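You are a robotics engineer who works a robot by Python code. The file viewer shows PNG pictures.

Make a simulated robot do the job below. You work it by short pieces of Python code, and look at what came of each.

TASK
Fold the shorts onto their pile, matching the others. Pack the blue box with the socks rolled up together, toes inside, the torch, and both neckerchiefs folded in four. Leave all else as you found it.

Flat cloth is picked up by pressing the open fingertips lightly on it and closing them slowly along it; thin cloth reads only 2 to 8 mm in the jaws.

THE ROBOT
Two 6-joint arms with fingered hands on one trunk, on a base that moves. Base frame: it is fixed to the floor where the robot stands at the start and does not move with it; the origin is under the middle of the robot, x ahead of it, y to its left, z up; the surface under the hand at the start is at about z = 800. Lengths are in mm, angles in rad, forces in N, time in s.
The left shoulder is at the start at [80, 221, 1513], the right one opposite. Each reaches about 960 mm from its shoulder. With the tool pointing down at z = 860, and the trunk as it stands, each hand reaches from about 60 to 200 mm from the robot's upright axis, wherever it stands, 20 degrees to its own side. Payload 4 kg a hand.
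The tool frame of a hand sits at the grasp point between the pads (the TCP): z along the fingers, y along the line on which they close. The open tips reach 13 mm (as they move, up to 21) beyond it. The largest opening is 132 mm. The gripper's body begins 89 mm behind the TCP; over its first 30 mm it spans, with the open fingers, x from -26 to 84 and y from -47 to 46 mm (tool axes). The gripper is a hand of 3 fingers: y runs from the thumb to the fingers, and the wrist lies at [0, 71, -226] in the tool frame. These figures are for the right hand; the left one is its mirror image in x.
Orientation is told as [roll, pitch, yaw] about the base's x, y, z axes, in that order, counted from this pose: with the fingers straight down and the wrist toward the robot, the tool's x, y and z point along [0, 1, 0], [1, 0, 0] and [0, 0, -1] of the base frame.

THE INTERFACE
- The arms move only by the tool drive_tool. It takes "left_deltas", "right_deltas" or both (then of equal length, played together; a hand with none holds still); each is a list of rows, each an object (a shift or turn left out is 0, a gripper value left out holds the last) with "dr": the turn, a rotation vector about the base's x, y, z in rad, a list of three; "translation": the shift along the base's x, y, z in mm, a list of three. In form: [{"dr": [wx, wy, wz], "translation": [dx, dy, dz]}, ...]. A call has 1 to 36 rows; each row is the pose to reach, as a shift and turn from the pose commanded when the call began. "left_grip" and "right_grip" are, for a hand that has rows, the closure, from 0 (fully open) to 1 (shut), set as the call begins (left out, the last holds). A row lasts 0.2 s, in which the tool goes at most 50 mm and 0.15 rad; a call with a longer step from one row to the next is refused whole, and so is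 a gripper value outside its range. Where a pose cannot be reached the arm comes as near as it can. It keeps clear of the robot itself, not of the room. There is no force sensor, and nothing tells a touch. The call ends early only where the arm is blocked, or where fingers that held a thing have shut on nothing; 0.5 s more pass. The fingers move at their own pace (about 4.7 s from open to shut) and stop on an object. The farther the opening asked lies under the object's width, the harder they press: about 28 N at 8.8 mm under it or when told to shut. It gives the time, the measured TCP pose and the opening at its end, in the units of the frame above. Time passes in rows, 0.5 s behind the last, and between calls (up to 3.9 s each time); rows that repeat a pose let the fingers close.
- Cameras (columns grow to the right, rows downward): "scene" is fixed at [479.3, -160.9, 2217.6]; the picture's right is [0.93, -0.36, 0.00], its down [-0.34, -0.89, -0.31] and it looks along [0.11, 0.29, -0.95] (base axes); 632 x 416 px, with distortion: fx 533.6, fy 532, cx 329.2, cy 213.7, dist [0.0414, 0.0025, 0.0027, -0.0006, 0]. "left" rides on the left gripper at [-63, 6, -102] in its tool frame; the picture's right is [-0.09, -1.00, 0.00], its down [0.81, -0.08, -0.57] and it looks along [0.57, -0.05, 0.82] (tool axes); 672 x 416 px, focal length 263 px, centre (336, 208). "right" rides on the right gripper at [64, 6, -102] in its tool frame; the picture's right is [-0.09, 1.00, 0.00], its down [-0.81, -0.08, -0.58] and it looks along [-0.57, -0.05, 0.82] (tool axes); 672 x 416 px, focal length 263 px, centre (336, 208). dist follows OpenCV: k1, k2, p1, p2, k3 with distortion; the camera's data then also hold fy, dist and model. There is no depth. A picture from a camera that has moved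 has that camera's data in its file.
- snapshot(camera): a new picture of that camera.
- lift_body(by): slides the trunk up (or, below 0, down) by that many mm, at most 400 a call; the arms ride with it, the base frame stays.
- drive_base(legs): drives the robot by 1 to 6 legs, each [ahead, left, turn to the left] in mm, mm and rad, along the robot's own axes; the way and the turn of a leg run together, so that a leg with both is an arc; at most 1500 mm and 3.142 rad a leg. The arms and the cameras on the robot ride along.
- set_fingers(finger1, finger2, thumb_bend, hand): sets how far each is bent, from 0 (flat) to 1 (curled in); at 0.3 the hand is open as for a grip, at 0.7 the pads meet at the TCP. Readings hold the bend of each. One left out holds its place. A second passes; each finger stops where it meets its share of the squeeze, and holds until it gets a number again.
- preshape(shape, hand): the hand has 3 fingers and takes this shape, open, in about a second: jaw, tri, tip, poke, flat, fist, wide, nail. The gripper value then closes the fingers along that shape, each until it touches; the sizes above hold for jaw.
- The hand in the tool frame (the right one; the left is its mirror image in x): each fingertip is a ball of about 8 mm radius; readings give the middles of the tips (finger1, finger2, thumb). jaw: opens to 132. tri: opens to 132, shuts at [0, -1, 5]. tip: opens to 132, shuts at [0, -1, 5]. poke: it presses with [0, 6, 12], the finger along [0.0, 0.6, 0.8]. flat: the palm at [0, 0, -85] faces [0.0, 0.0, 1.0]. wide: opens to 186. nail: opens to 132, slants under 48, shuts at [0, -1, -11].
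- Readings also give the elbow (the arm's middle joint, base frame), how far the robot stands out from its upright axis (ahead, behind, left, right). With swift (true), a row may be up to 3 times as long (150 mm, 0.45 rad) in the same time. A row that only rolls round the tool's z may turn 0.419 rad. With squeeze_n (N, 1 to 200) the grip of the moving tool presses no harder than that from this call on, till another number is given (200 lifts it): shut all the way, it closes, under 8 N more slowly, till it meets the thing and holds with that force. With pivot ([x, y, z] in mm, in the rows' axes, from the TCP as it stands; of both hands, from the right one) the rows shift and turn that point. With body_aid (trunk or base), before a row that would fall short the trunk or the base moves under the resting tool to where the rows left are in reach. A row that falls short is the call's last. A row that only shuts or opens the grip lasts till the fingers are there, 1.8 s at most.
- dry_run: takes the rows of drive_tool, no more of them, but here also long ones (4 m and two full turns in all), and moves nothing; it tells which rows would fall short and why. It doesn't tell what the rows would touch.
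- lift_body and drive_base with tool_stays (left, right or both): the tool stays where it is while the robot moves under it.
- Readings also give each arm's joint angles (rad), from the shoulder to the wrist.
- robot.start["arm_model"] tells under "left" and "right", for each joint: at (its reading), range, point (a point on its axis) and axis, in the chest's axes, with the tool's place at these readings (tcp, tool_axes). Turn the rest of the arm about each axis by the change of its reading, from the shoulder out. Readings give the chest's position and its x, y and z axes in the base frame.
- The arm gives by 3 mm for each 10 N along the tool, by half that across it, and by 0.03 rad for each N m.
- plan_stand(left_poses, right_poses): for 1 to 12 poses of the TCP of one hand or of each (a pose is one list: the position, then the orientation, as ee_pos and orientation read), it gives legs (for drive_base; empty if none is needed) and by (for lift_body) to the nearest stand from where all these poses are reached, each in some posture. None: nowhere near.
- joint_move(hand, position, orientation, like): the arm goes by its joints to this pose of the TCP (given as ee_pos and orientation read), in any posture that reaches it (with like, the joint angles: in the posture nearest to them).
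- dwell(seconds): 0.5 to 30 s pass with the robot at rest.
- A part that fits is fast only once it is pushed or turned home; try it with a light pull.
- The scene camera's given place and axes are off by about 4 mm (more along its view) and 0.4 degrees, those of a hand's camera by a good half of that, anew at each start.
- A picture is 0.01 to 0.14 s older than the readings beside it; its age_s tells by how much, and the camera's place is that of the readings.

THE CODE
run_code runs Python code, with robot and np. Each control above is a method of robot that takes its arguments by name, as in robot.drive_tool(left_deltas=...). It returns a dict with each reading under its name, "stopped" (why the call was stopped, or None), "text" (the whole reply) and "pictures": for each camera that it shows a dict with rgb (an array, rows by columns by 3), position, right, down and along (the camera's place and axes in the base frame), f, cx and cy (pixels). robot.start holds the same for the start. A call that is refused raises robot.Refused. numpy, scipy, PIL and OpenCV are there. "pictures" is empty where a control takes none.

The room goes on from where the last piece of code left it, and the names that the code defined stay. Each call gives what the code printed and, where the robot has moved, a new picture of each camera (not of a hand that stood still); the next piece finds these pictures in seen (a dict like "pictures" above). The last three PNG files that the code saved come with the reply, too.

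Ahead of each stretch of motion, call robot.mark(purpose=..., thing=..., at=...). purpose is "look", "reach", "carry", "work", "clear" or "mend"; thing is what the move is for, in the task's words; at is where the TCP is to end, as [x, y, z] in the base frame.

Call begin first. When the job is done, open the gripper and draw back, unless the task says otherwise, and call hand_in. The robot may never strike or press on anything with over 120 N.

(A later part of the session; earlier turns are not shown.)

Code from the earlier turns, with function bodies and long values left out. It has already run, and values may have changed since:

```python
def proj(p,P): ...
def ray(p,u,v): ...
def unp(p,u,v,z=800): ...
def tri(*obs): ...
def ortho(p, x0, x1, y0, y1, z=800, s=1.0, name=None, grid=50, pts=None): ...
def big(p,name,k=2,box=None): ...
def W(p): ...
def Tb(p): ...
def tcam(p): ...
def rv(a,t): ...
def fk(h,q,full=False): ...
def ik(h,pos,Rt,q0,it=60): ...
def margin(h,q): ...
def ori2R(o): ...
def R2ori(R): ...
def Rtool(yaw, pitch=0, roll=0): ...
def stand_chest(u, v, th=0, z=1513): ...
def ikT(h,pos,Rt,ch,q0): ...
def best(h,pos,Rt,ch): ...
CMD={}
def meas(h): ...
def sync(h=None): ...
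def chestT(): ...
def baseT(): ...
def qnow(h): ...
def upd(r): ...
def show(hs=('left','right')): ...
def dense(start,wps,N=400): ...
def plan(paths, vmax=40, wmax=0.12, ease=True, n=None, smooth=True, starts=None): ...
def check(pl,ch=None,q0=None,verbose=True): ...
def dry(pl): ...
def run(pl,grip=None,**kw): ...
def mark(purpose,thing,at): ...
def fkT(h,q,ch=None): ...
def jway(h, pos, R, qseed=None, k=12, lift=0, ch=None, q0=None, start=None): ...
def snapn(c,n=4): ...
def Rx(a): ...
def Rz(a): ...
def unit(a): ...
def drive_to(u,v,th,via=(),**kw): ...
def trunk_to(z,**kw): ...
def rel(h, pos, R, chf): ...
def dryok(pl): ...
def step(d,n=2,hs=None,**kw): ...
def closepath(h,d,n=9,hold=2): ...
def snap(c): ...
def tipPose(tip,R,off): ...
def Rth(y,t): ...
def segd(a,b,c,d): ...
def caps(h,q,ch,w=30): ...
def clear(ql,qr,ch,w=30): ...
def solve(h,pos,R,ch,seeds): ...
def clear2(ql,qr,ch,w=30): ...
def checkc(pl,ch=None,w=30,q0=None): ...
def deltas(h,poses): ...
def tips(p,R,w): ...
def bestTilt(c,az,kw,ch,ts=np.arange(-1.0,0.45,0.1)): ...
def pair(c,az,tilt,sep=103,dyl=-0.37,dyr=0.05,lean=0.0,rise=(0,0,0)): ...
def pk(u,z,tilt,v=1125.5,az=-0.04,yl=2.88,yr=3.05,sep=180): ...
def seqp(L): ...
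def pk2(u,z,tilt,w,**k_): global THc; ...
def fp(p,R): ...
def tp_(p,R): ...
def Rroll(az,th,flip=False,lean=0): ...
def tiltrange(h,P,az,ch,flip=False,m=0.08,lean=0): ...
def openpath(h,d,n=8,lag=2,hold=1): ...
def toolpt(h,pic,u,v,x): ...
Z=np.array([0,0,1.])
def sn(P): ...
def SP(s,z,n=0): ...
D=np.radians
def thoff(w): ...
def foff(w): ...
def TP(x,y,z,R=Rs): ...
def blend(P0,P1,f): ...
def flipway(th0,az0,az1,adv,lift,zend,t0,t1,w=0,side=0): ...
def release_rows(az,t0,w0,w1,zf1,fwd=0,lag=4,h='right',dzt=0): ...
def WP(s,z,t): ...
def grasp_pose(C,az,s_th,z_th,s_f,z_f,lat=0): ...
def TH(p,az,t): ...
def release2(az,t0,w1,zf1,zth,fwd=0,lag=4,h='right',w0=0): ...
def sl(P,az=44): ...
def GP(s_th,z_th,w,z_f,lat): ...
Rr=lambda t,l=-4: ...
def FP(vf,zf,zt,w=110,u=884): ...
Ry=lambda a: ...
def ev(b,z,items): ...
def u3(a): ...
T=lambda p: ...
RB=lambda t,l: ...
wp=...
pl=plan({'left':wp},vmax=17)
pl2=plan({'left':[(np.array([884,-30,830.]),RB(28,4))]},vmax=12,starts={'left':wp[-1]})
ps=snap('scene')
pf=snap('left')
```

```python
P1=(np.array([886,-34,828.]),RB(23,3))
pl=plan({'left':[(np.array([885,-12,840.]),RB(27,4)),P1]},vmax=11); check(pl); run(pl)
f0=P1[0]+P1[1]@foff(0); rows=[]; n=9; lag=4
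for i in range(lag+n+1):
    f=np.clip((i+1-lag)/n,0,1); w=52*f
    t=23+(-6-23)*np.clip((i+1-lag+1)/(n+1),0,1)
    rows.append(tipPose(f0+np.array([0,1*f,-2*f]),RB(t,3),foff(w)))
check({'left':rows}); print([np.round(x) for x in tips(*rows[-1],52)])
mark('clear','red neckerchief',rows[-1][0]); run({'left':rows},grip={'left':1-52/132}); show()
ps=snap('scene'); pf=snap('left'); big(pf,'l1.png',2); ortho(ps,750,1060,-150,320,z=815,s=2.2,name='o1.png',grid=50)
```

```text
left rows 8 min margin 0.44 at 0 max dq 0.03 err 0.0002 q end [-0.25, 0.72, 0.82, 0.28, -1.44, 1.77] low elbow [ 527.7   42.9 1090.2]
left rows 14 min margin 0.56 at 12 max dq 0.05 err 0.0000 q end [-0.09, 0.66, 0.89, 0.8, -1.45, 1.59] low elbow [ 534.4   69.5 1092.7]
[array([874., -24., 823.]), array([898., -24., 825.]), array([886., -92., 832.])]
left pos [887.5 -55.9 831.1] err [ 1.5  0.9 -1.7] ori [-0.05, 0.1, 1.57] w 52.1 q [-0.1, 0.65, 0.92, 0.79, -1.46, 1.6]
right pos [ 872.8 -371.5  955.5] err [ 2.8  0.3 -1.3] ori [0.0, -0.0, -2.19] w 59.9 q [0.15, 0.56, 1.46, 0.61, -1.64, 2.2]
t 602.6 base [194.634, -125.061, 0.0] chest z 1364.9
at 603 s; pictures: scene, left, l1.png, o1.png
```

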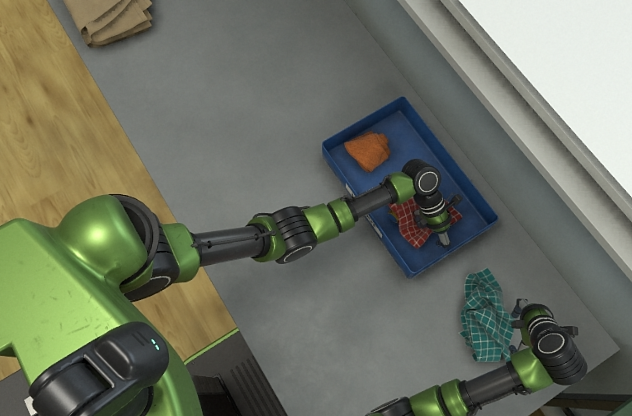

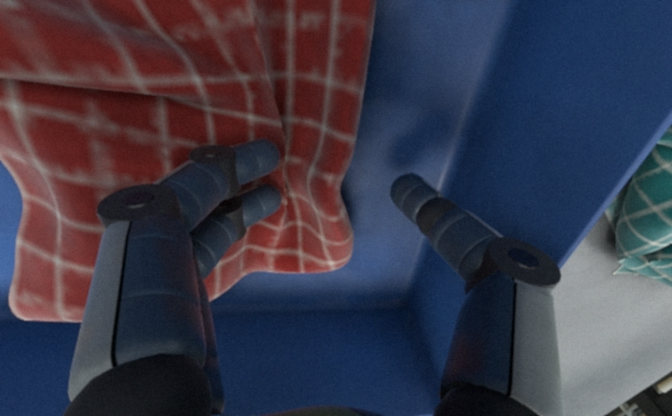

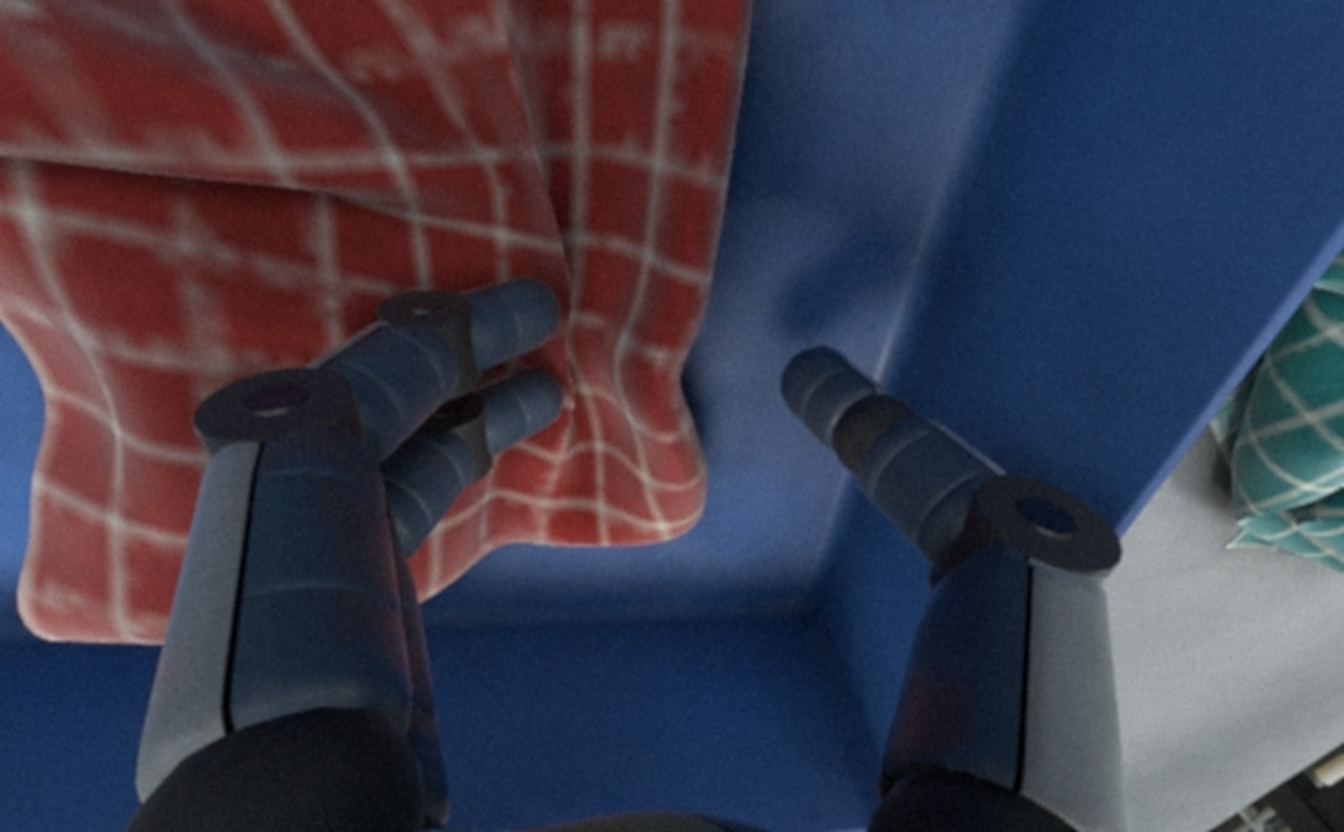

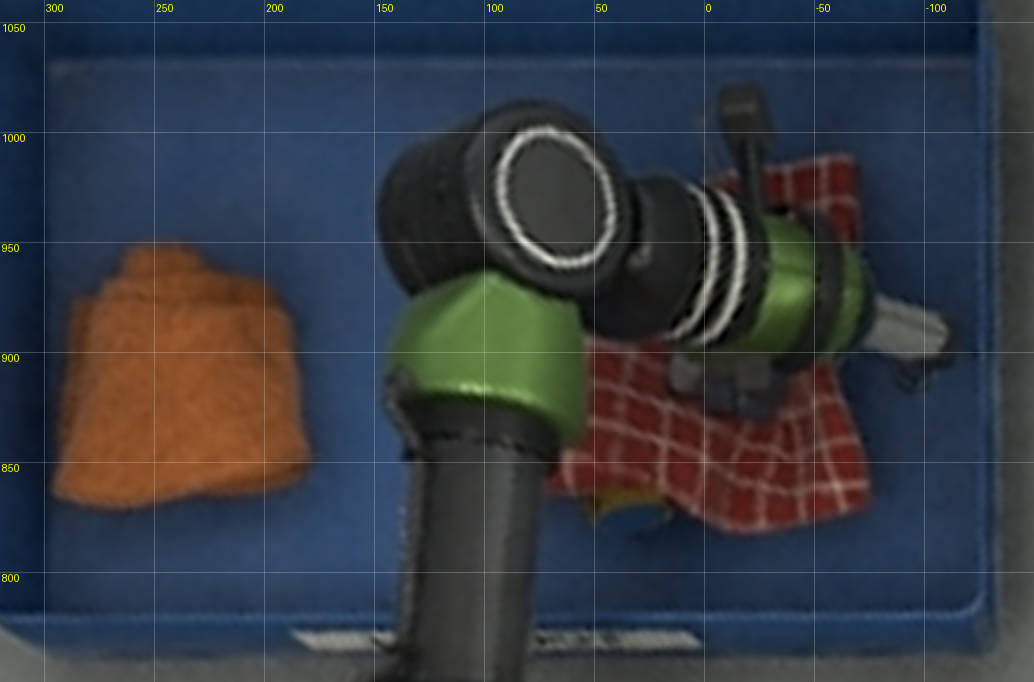

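```python
p,R=CMD['left']
pl=plan({'left':[(p+np.array([0,2,40.]),R),(np.array([850,20,950.]),RB(-4,6))]},vmax=22); check(pl); run(pl); show()
ps=snap('scene'); pf=snap('left'); big(pf,'l1.png',2); ortho(pf,750,1060,-150,320,z=820,s=2.2,name='o1.png',grid=50); ortho(ps,750,1060,-150,320,z=820,s=2.2,name='o2.png',grid=50)
```

```text
left rows 9 min margin 0.20 at 8 max dq 0.09 err 0.0002 q end [0.02, 0.54, 1.46, 0.8, -1.81, 1.79] low elbow [ 499.4   99.4 1062.3]
left pos [851.7  20.9 948.1] err [ 1.7  0.9 -1.9] ori [-0.1, 0.07, 1.57] w 52.1 q [0.02, 0.53, 1.47, 0.8, -1.82, 1.79]
right pos [ 872.8 -371.4  955.4] err [ 2.8  0.4 -1.4] ori [0.0, -0.0, -2.19] w 59.9 q [0.15, 0.57, 1.45, 0.61, -1.64, 2.2]
t 605.0 base [194.634, -125.061, 0.0] chest z 1364.9
at 605 s; pictures: scene, left, l1.png, o1.png, o2.png
```

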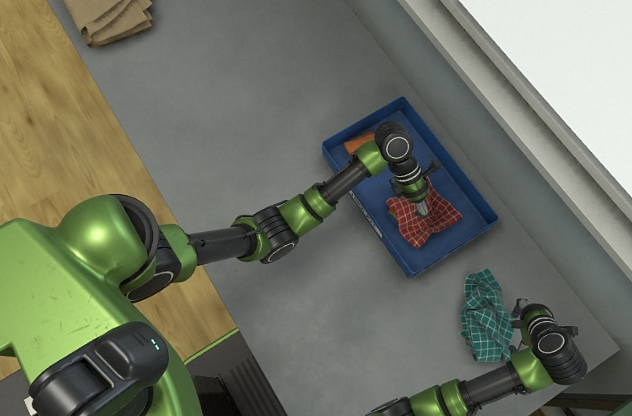

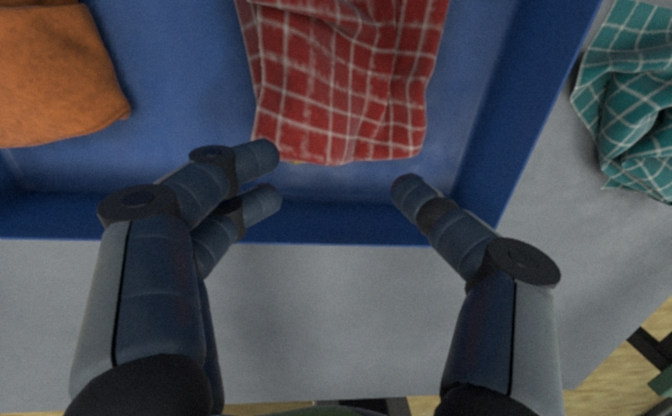

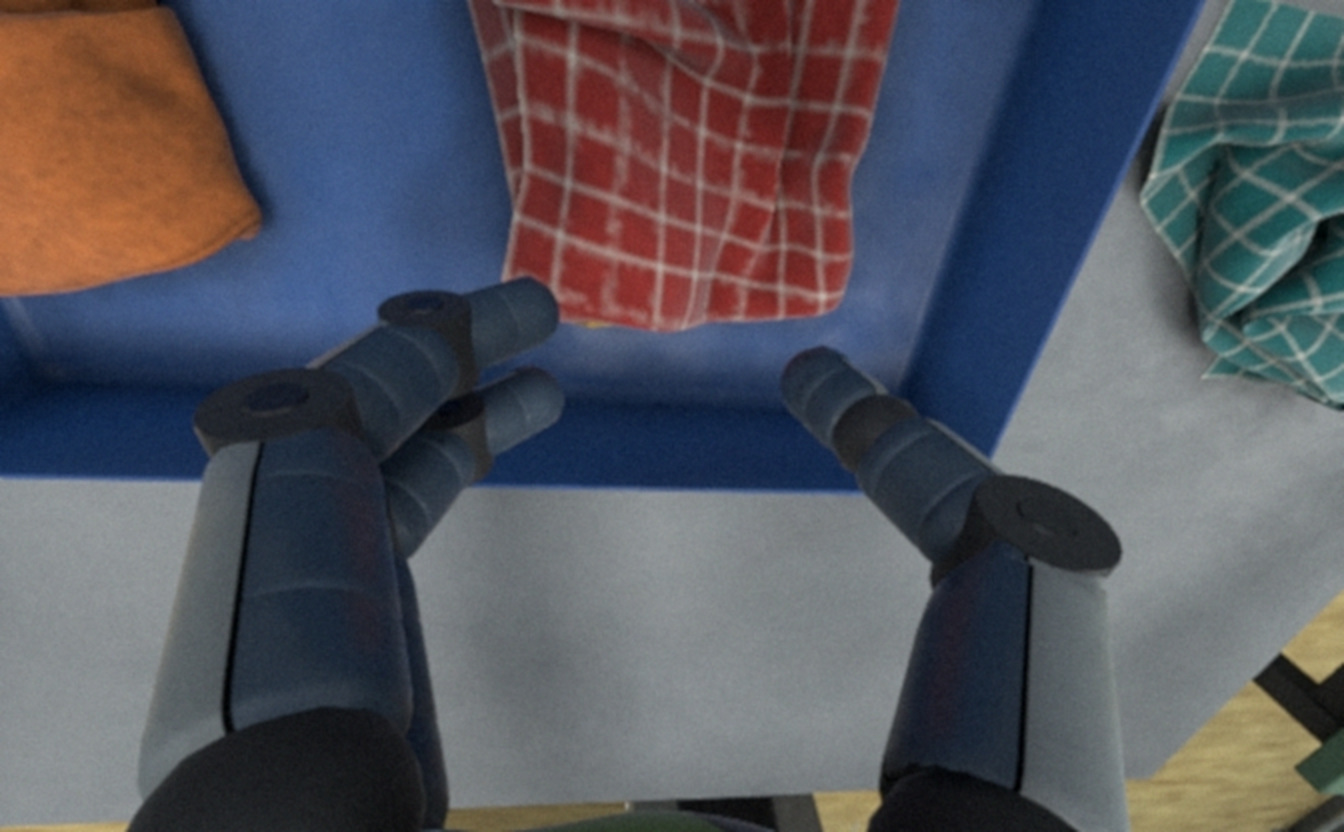

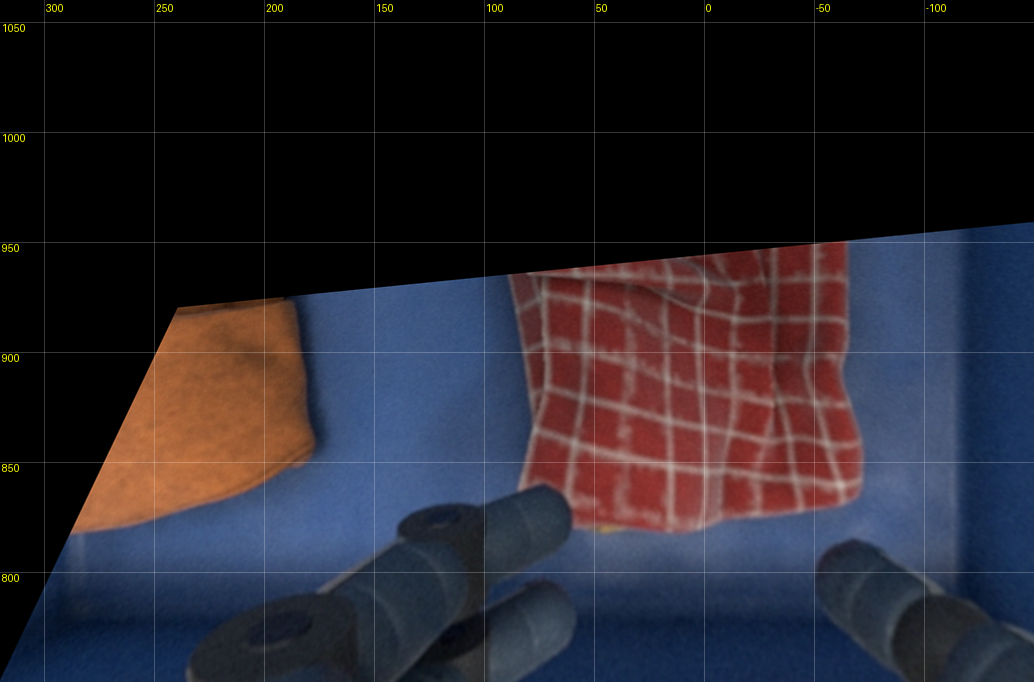

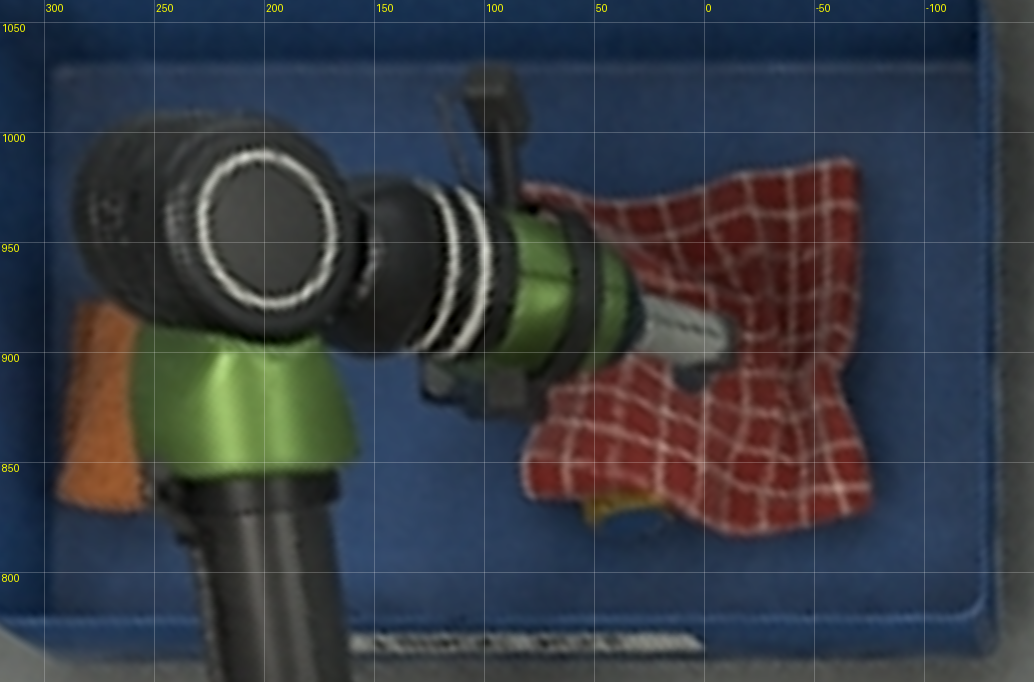

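```python
def PIN(w,zf,zt=816.5,vt=-50,u=888):
    t=np.arcsin((zf-zt+1)/(w+16.2))
    return tipPose(np.array([u,vt,zt],float),Rroll(D(-90),t,lean=D(1)),thoff(w))
P0=PIN(26,824)
pl=plan({'left':[(P0[0]+Z*60,P0[1]),(P0[0]+Z*10,P0[1])]},vmax=22); pl['left']+=[(P0[0]+Z*4,P0[1]),P0]
check(pl); print([np.round(x) for x in tips(*P0,26)])
mark('mend','torch (out from under the neckerchief)',PIN(130,824)[0])
run(pl,grip={'left':1-26/132}); show()
pf=snap('left'); big(pf,'a.png',1.5)
n=10; rows=[PIN(26+(80-26)*np.clip((i+0.3)/n,0,1),824) for i in range(n+1)]
run({'left':rows},grip={'left':1-80/132}); show()
ps=snap('scene'); pf=snap('left'); big(pf,'l1.png',2); ortho(ps,750,1060,-150,320,z=820,s=2.2,name='o2.png',grid=50)
```

```text
left rows 11 min margin 0.21 at 0 max dq 0.11 err 0.0002 q end [-0.16, 0.72, 0.82, 0.49, -1.45, 1.69] low elbow [ 503.4   95.4 1065.2]
[array([876.,  -8., 824.]), array([900.,  -9., 824.]), array([888., -50., 816.])]
left pos [890.3 -29.4 824. ] err [ 2.4  0.2 -1.1] ori [-0.02, -0.2, 1.57] w 27.6 q [-0.16, 0.71, 0.84, 0.49, -1.46, 1.69]
right pos [ 872.6 -371.7  955.6] err [ 2.6  0.2 -1.2] ori [0.0, -0.0, -2.19] w 59.9 q [0.15, 0.56, 1.46, 0.61, -1.64, 2.2]
t 607.5 base [194.634, -125.061, 0.0] chest z 1364.9
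left pos [889.7  -2.  823.3] err [ 1.8 -0.1 -1.8] ori [-0.02, -0.08, 1.57] w 81.2 q [-0.07, 0.68, 0.88, 0.61, -1.5, 1.61]
right pos [ 872.5 -371.6  955.5] err [ 2.5  0.2 -1.3] ori [0.0, -0.0, -2.19] w 59.9 q [0.15, 0.57, 1.45, 0.61, -1.64, 2.2]
t 610.2 base [194.634, -125.061, 0.0] chest z 1364.9
at 610 s; pictures: scene, left, a.png, l1.png, o2.png
```

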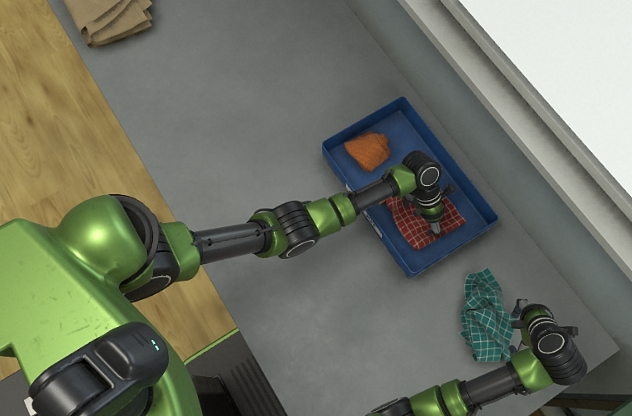

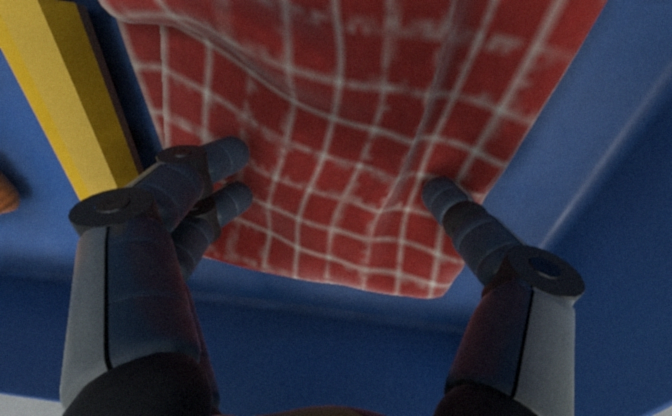

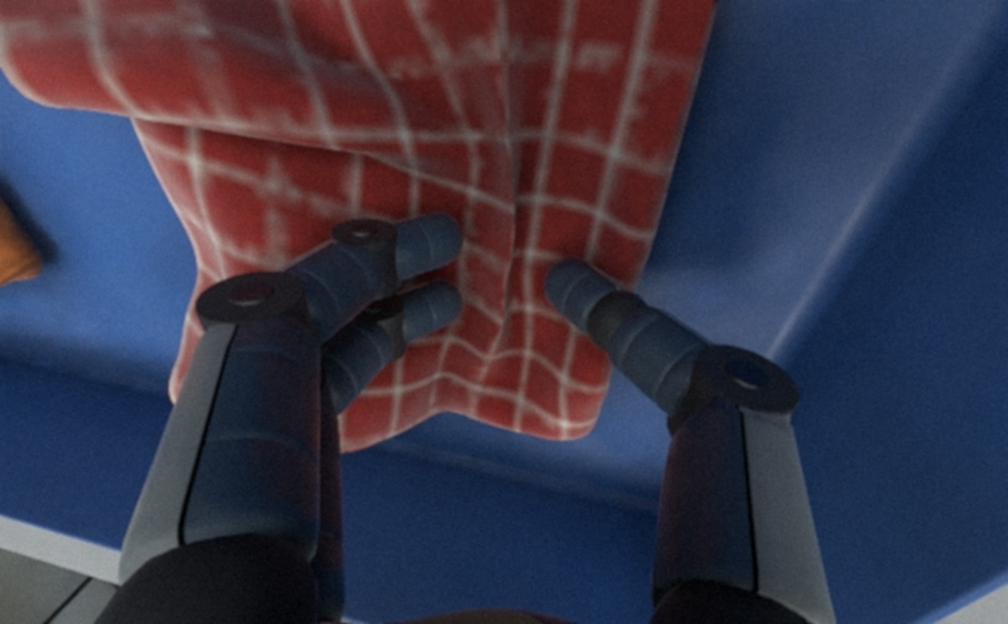

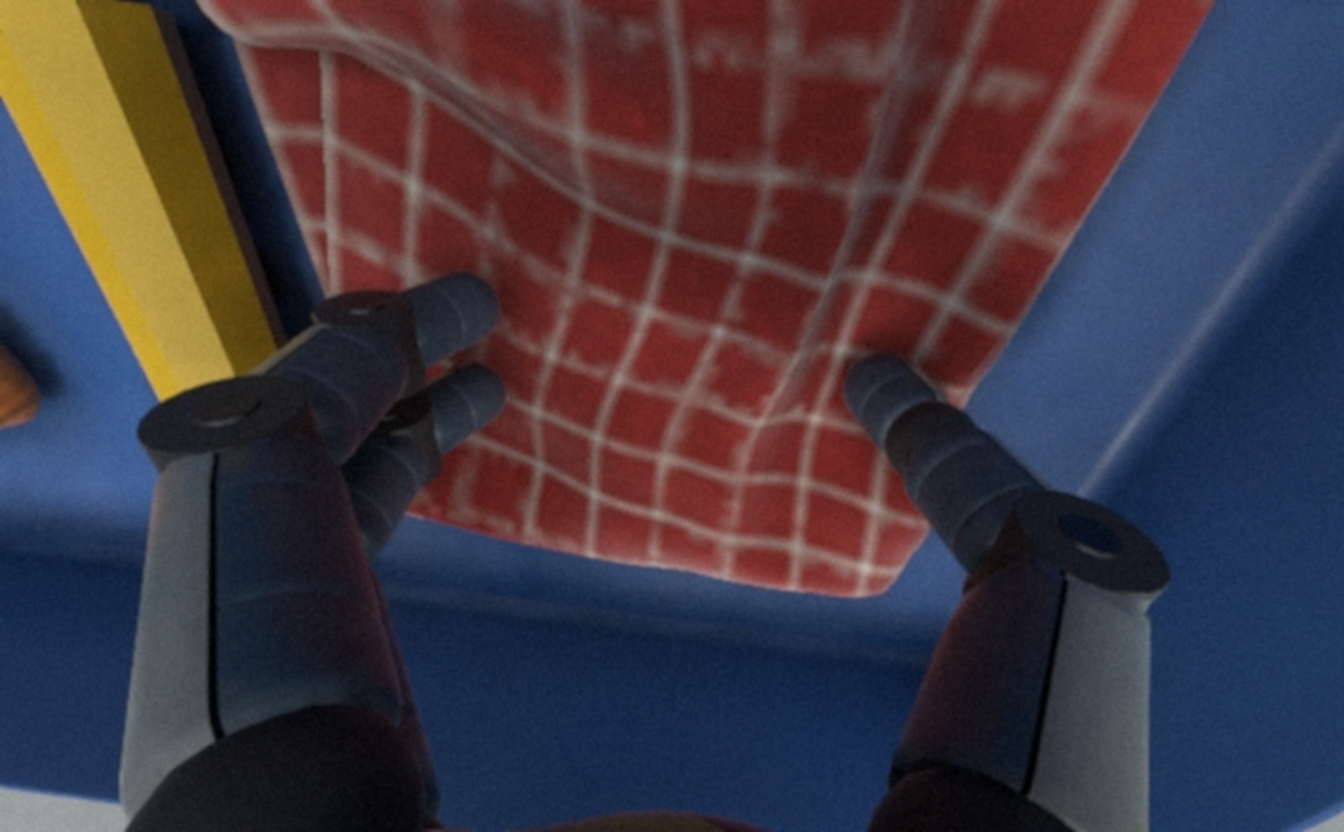

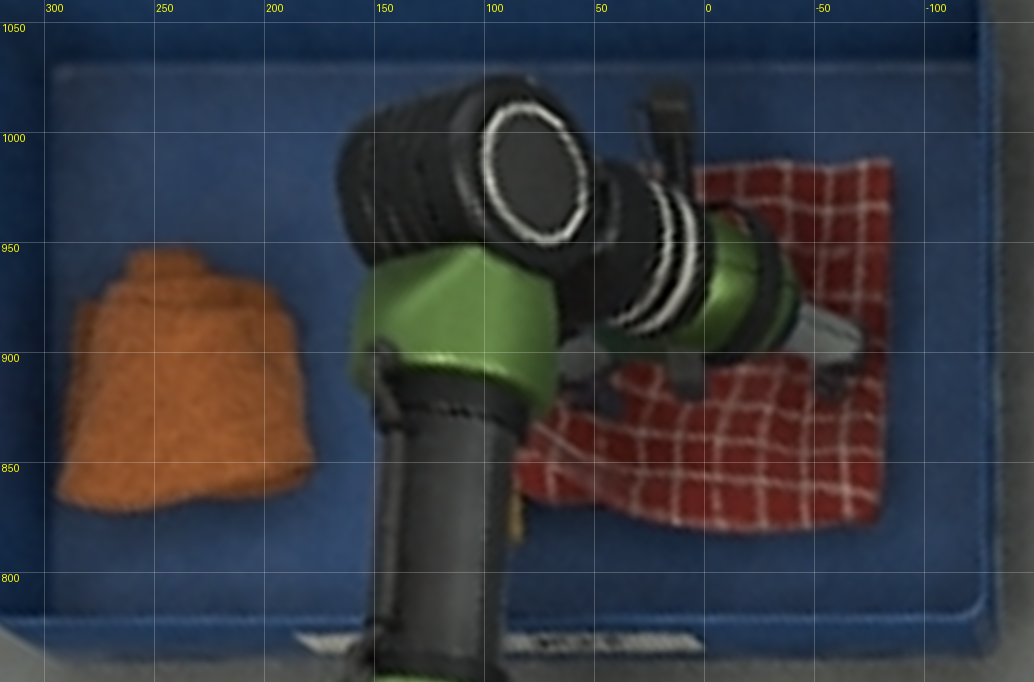

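```python
FPL=lambda v,z,t,u=888: tipPose(np.array([u,v,z],float),Rroll(D(-90),D(t),lean=D(1)),foff(80))
wp=[FPL(52,831,-3),FPL(78,830,-5),FPL(100,826,-6),FPL(124,825,-6)]
pl=plan({'left':wp},vmax=9); check(pl); run(pl)
p,R=CMD['left']
pl=plan({'left':[(p+np.array([0,-6,35.]),R),(np.array([850,20,935.]),RB(-4,8)),(np.array([740,-60,965.]),Rroll(D(-65),0,lean=D(4)))]},vmax=30); check(pl); checkc(pl)
mark('clear','torch',pl['left'][-1][0]); run(pl); show()
ps=snap('scene'); pf=snap('left'); pr=snap('right'); ortho(ps,750,1060,-150,320,z=815,s=2.2,name='o2.png',grid=50)
ortho(pr,760,1000,-480,-180,z=815,s=3.5,name='o1.png',grid=20); big(pf,'l1.png',2)
```

```text
left rows 12 min margin 0.39 at 11 max dq 0.07 err 0.0002 q end [0.13, 0.71, 0.81, 0.8, -1.61, 1.44] low elbow [ 542.2   93.  1099.4]
left rows 11 min margin 0.24 at 4 max dq 0.17 err 0.0002 q end [-0.23, 0.27, 1.95, 0.5, -1.68, 2.4] low elbow [ 408.1   64.2 1013.7]
clear (235, 'th1', 'th1', 10)
left pos [741.5 -60.4 963.8] err [ 1.5 -0.4 -1.2] ori [-0.07, -0.0, 2.01] w 81.0 q [-0.23, 0.26, 1.96, 0.49, -1.69, 2.41]
right pos [ 872.7 -371.6  955.5] err [ 2.7  0.3 -1.3] ori [0.0, -0.0, -2.19] w 59.9 q [0.15, 0.57, 1.45, 0.61, -1.64, 2.2]
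t 616.9 base [194.634, -125.061, 0.0] chest z 1364.9
at 617 s; pictures: scene, left, o2.png, o1.png, l1.png
```

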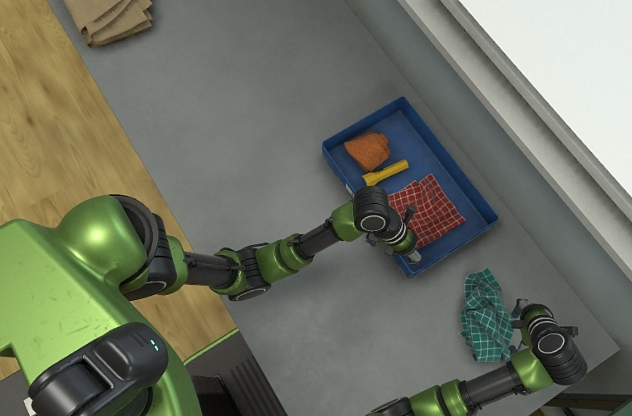

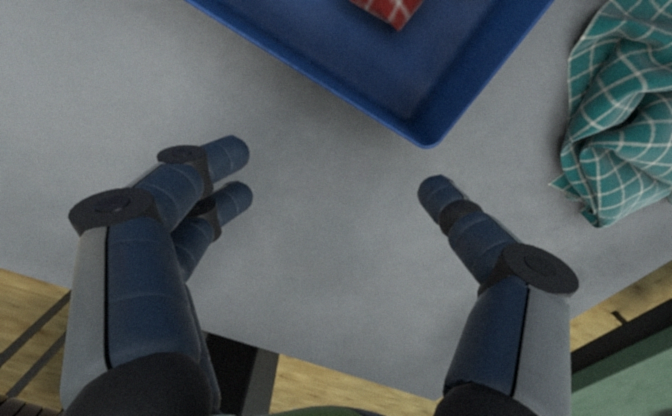

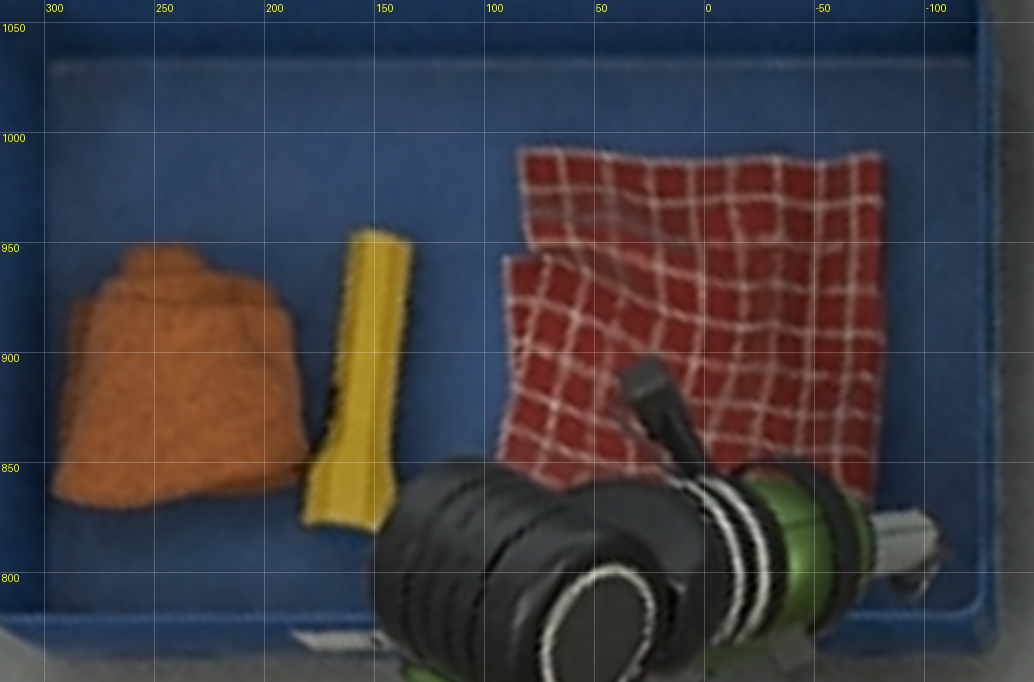

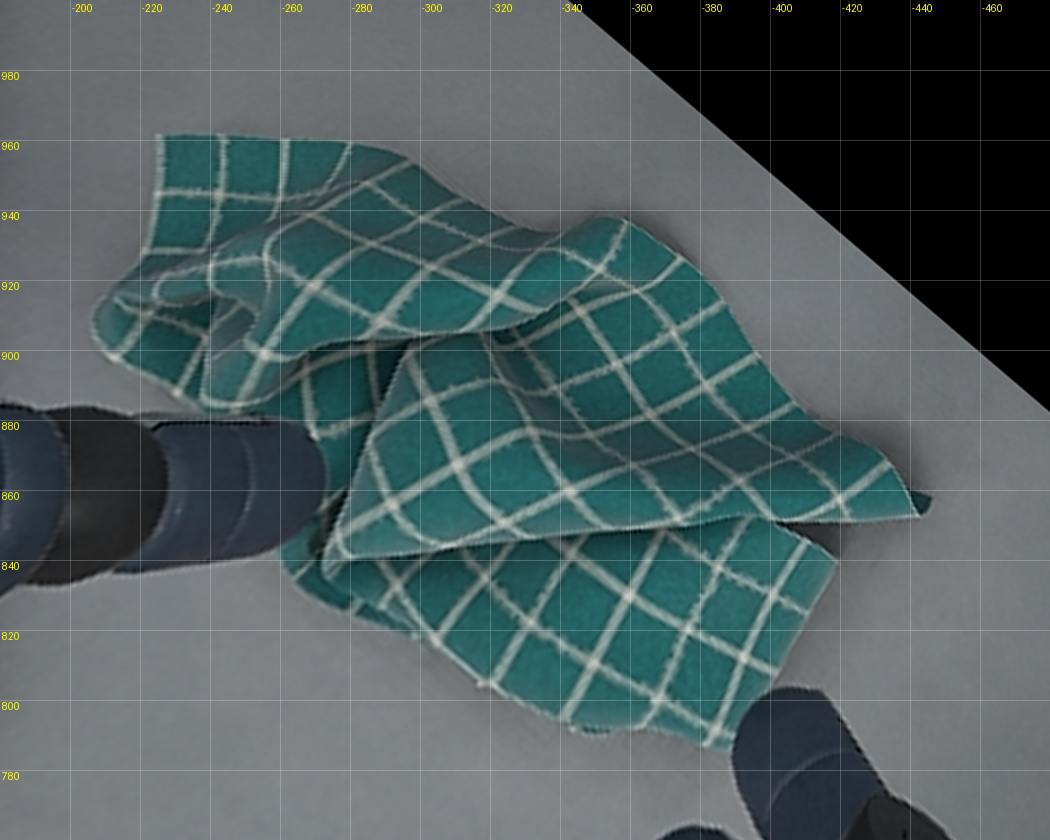

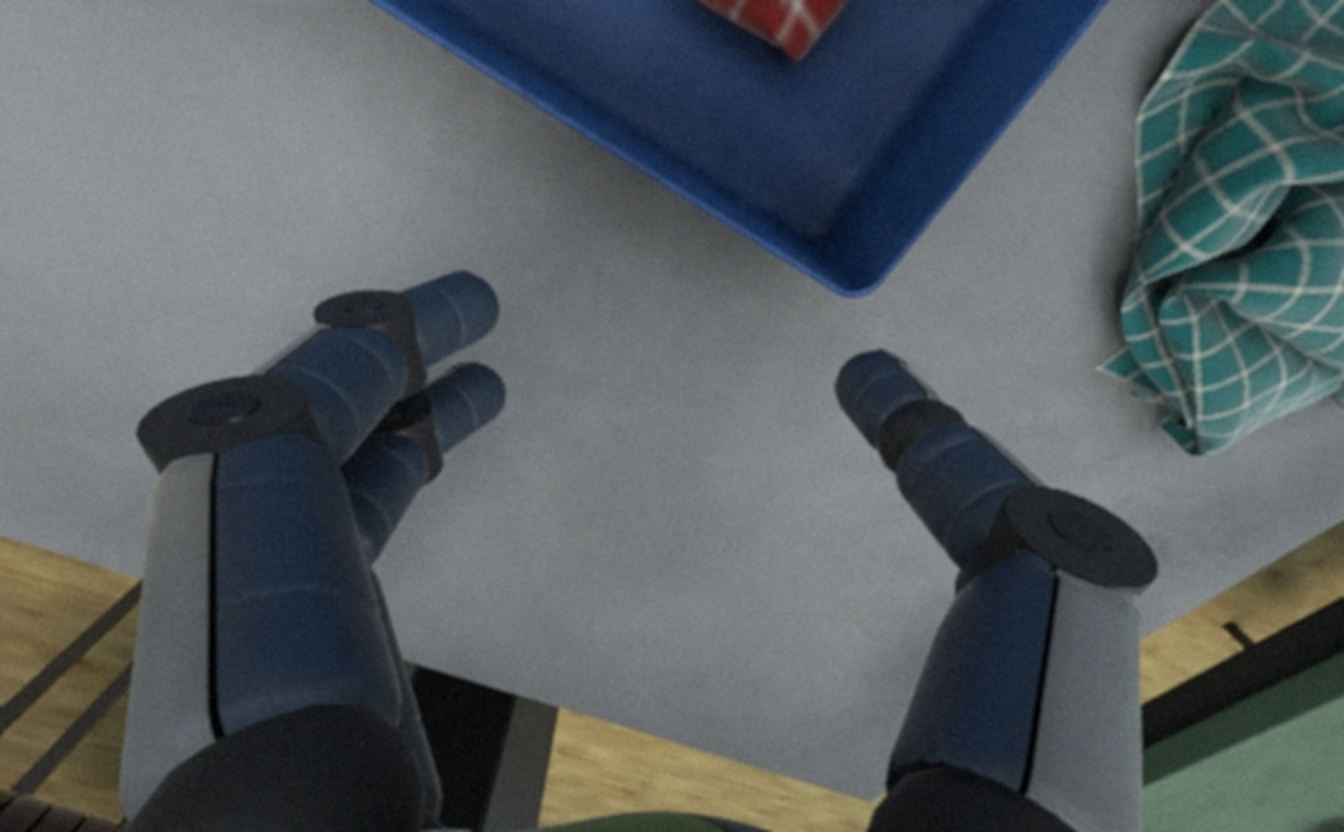

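```python
prE=dict(pr); prE['position']=np.array(pr['position'])+np.array([-182.7,-219.3,0.4])
for nm,a,b in [('tip',(184,141),(833,124)),('tip2',(184,141),(832,137)),('flapF',(190,218),(801,203)),('flapN',(250,338),(805,333)),('kink',(90,141),(790,123))]:
    print(nm,tri((prE,a[0]/2,a[1]/2),(pr,b[0]/2,b[1]/2)))
big(pr,'r1.png',4,(140,35,440,215)); big(ps,'s1.png',8,(445,260,530,375))
print(np.round(unp(pr,315/2,278/2,802)), np.round(unp(pr,385/2,203/2,804)))
```

```text
tip (array([ 853.2, -447.9,  796.9]), [1.977947324917051, 1.8623440178239192])
tip2 (array([ 851.3, -446.4,  797.4]), [1.4717452773199657, 1.412620473371055])
flapF (array([ 836. , -419.4,  801.5]), [1.725360575103381, 1.6612259236044733])
flapN (array([ 785.8, -387.4,  811.9]), [0.4302805416506217, 0.41567411560176054])
kink (array([ 869.7, -432.3,  816. ]), [2.100529179454894, 1.91495704939684])
[ 965. -217.  802.] [ 962. -276.  804.]
at 617 s; pictures: r1.png, s1.png
```

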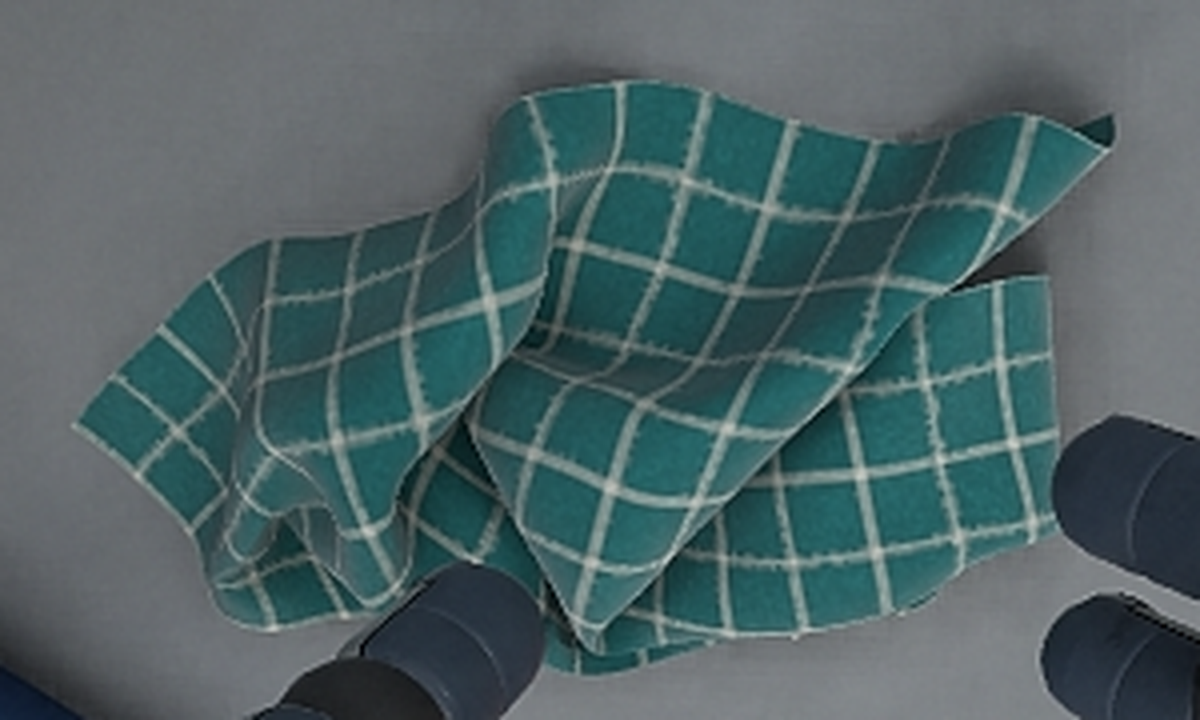

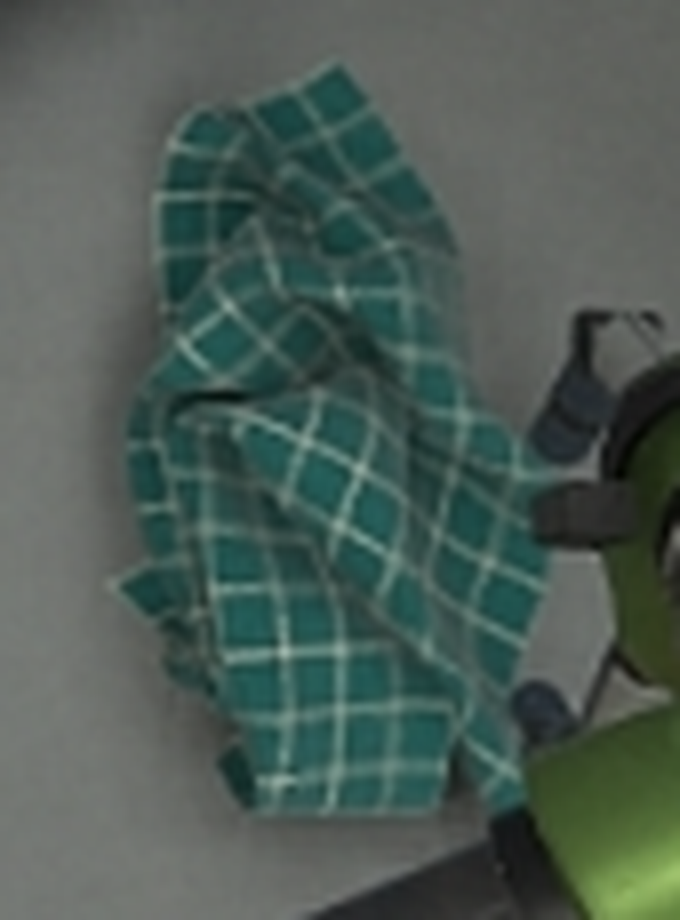

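```python
for b in [(194.6,-125,0),(205,-110,-0.2),(200,-105,-0.3)]:
  for z in (1365,1310,1260):
    print(b,z,'L',{(a,l):ev(b,z,[('left',(955,-255,812),Rroll(D(a),0,lean=D(l)))])[0] for a in (-65,-80,-90) for l in (0,6)},'R',ev(b,z,[('right',(862,-418,818),Rroll(D(a),D(8))) for a in (15,25)]))
```

```text
(194.6, -125, 0) 1365 L {(-65, 0): -9, (-65, 6): -9, (-80, 0): -9, (-80, 6): -9, (-90, 0): -9, (-90, 6): -9} R [0.31, 0.5]
(194.6, -125, 0) 1310 L {(-65, 0): -9, (-65, 6): -9, (-80, 0): -9, (-80, 6): -9, (-90, 0): -9, (-90, 6): -9} R [0.27, 0.45]
(194.6, -125, 0) 1260 L {(-65, 0): -9, (-65, 6): -9, (-80, 0): -9, (-80, 6): -9, (-90, 0): -9, (-90, 6): -9} R [0.24, 0.41]
(205, -110, -0.2) 1365 L {(-65, 0): -9, (-65, 6): -9, (-80, 0): -9, (-80, 6): -9, (-90, 0): -9, (-90, 6): -9} R [0.32, 0.52]
(205, -110, -0.2) 1310 L {(-65, 0): 0.49, (-65, 6): 0.67, (-80, 0): -9, (-80, 6): 0.57, (-90, 0): -9, (-90, 6): 0.43} R [0.28, 0.47]
(205, -110, -0.2) 1260 L {(-65, 0): 0.65, (-65, 6): 0.63, (-80, 0): 0.56, (-80, 6): 0.77, (-90, 0): 0.37, (-90, 6): 0.69} R [0.25, 0.43]
(200, -105, -0.3) 1365 L {(-65, 0): 0.28, (-65, 6): 0.57, (-80, 0): -9, (-80, 6): 0.42, (-90, 0): -9, (-90, 6): -9} R [0.35, 0.56]
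(200, -105, -0.3) 1310 L {(-65, 0): 0.7, (-65, 6): 0.67, (-80, 0): 0.54, (-80, 6): 0.75, (-90, 0): 0.31, (-90, 6): 0.66} R [0.3, 0.49]
(200, -105, -0.3) 1260 L {(-65, 0): 0.62, (-65, 6): 0.61, (-80, 0): 0.74, (-80, 6): 0.76, (-90, 0): 0.64, (-90, 6): 0.68} R [0.27, 0.45]
at 617 s; pictures: none, as the robot has not moved
```

```python
mark('reach','teal neckerchief (two corners)',[955,-255,812])
drive_to(200,-105,-0.3); snap('scene'); sync(); show()
RA=Rroll(D(-88),0,lean=D(2)); RBb=Rroll(D(22),D(8))
pl=plan({'left':[(np.array([950,-250,925.]),RA)],'right':[(np.array([858,-425,930.]),RBb)]},vmax=35); check(pl); checkc(pl)
```

```text
left pos [ 741.3 -205.   963.6] err [0. 0. 0.] ori [-0.07, -0.0, 1.71] w 81.0 q [-0.23, 0.26, 1.96, 0.5, -1.69, 2.41]
right pos [ 773.5 -541.3  955.5] err [0. 0. 0.] ori [0.0, 0.0, -2.49] w 59.9 q [0.15, 0.57, 1.45, 0.61, -1.64, 2.2]
t 618.4 base [198.77, -103.146, -0.307] chest z 1364.9
left rows 8 min margin 0.34 at 0 max dq 0.20 err 0.0002 q end [-0.11, 0.86, 0.82, 0.62, -1.36, 1.97] low elbow [ 469.7    8.5 1018.7]
right rows 8 min margin 0.40 at 0 max dq 0.07 err 0.0000 q end [-0.14, 0.74, 1.09, 0.28, -1.35, 2.6] low elbow [ 425.9 -438.9 1072.8]
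clear (85, 'th1', 'th1', 7)
at 618 s; pictures: scene, right, left
```

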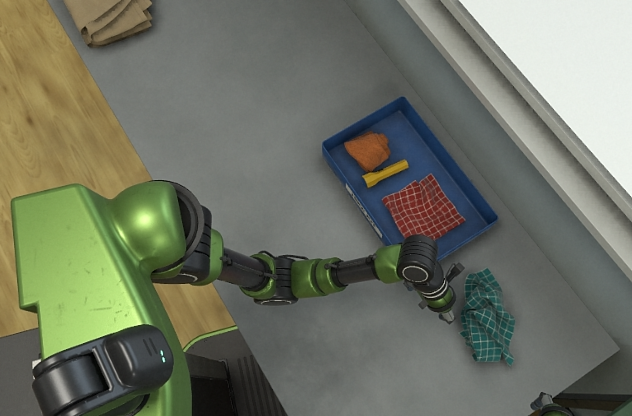

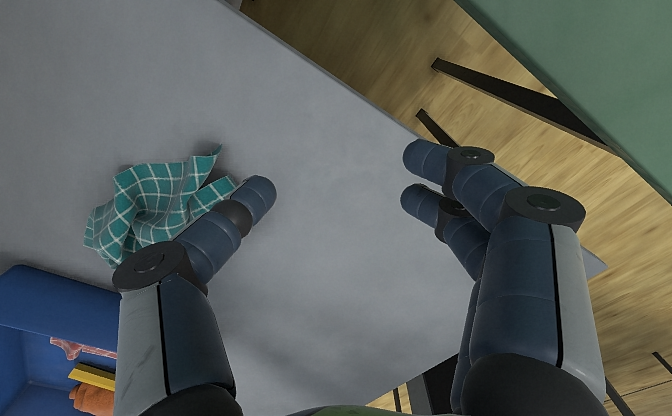

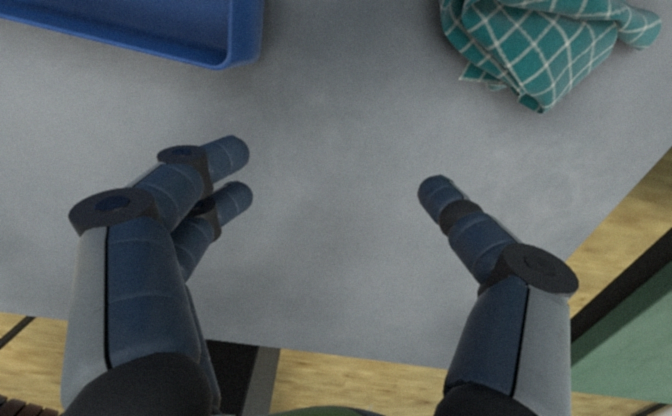

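```python
pr0=snap('right'); big(pr0,'a.png',5,(70,125,260,275))
run(pl,grip={'left':1-54/132,'right':1-42/132}); trunk_to(1305); ps=snap('scene'); sync(); show()
pf=snap('left'); pr=snap('right'); big(pf,'l1.png',2); big(pr,'r1.png',2)
```

```text
left pos [ 950.7 -250.6  866. ] err [0. 0. 0.] ori [-0.04, 0.0, 1.61] w 54.2 q [-0.11, 0.84, 0.88, 0.62, -1.38, 1.99]
right pos [ 858.7 -425.6  871. ] err [0. 0. 0.] ori [0.0, -0.14, -2.76] w 41.3 q [-0.14, 0.72, 1.13, 0.28, -1.37, 2.61]
t 622.5 base [198.79, -103.048, -0.307] chest z 1304.9
at 622 s; pictures: scene, right, left, a.png, l1.png, r1.png
```

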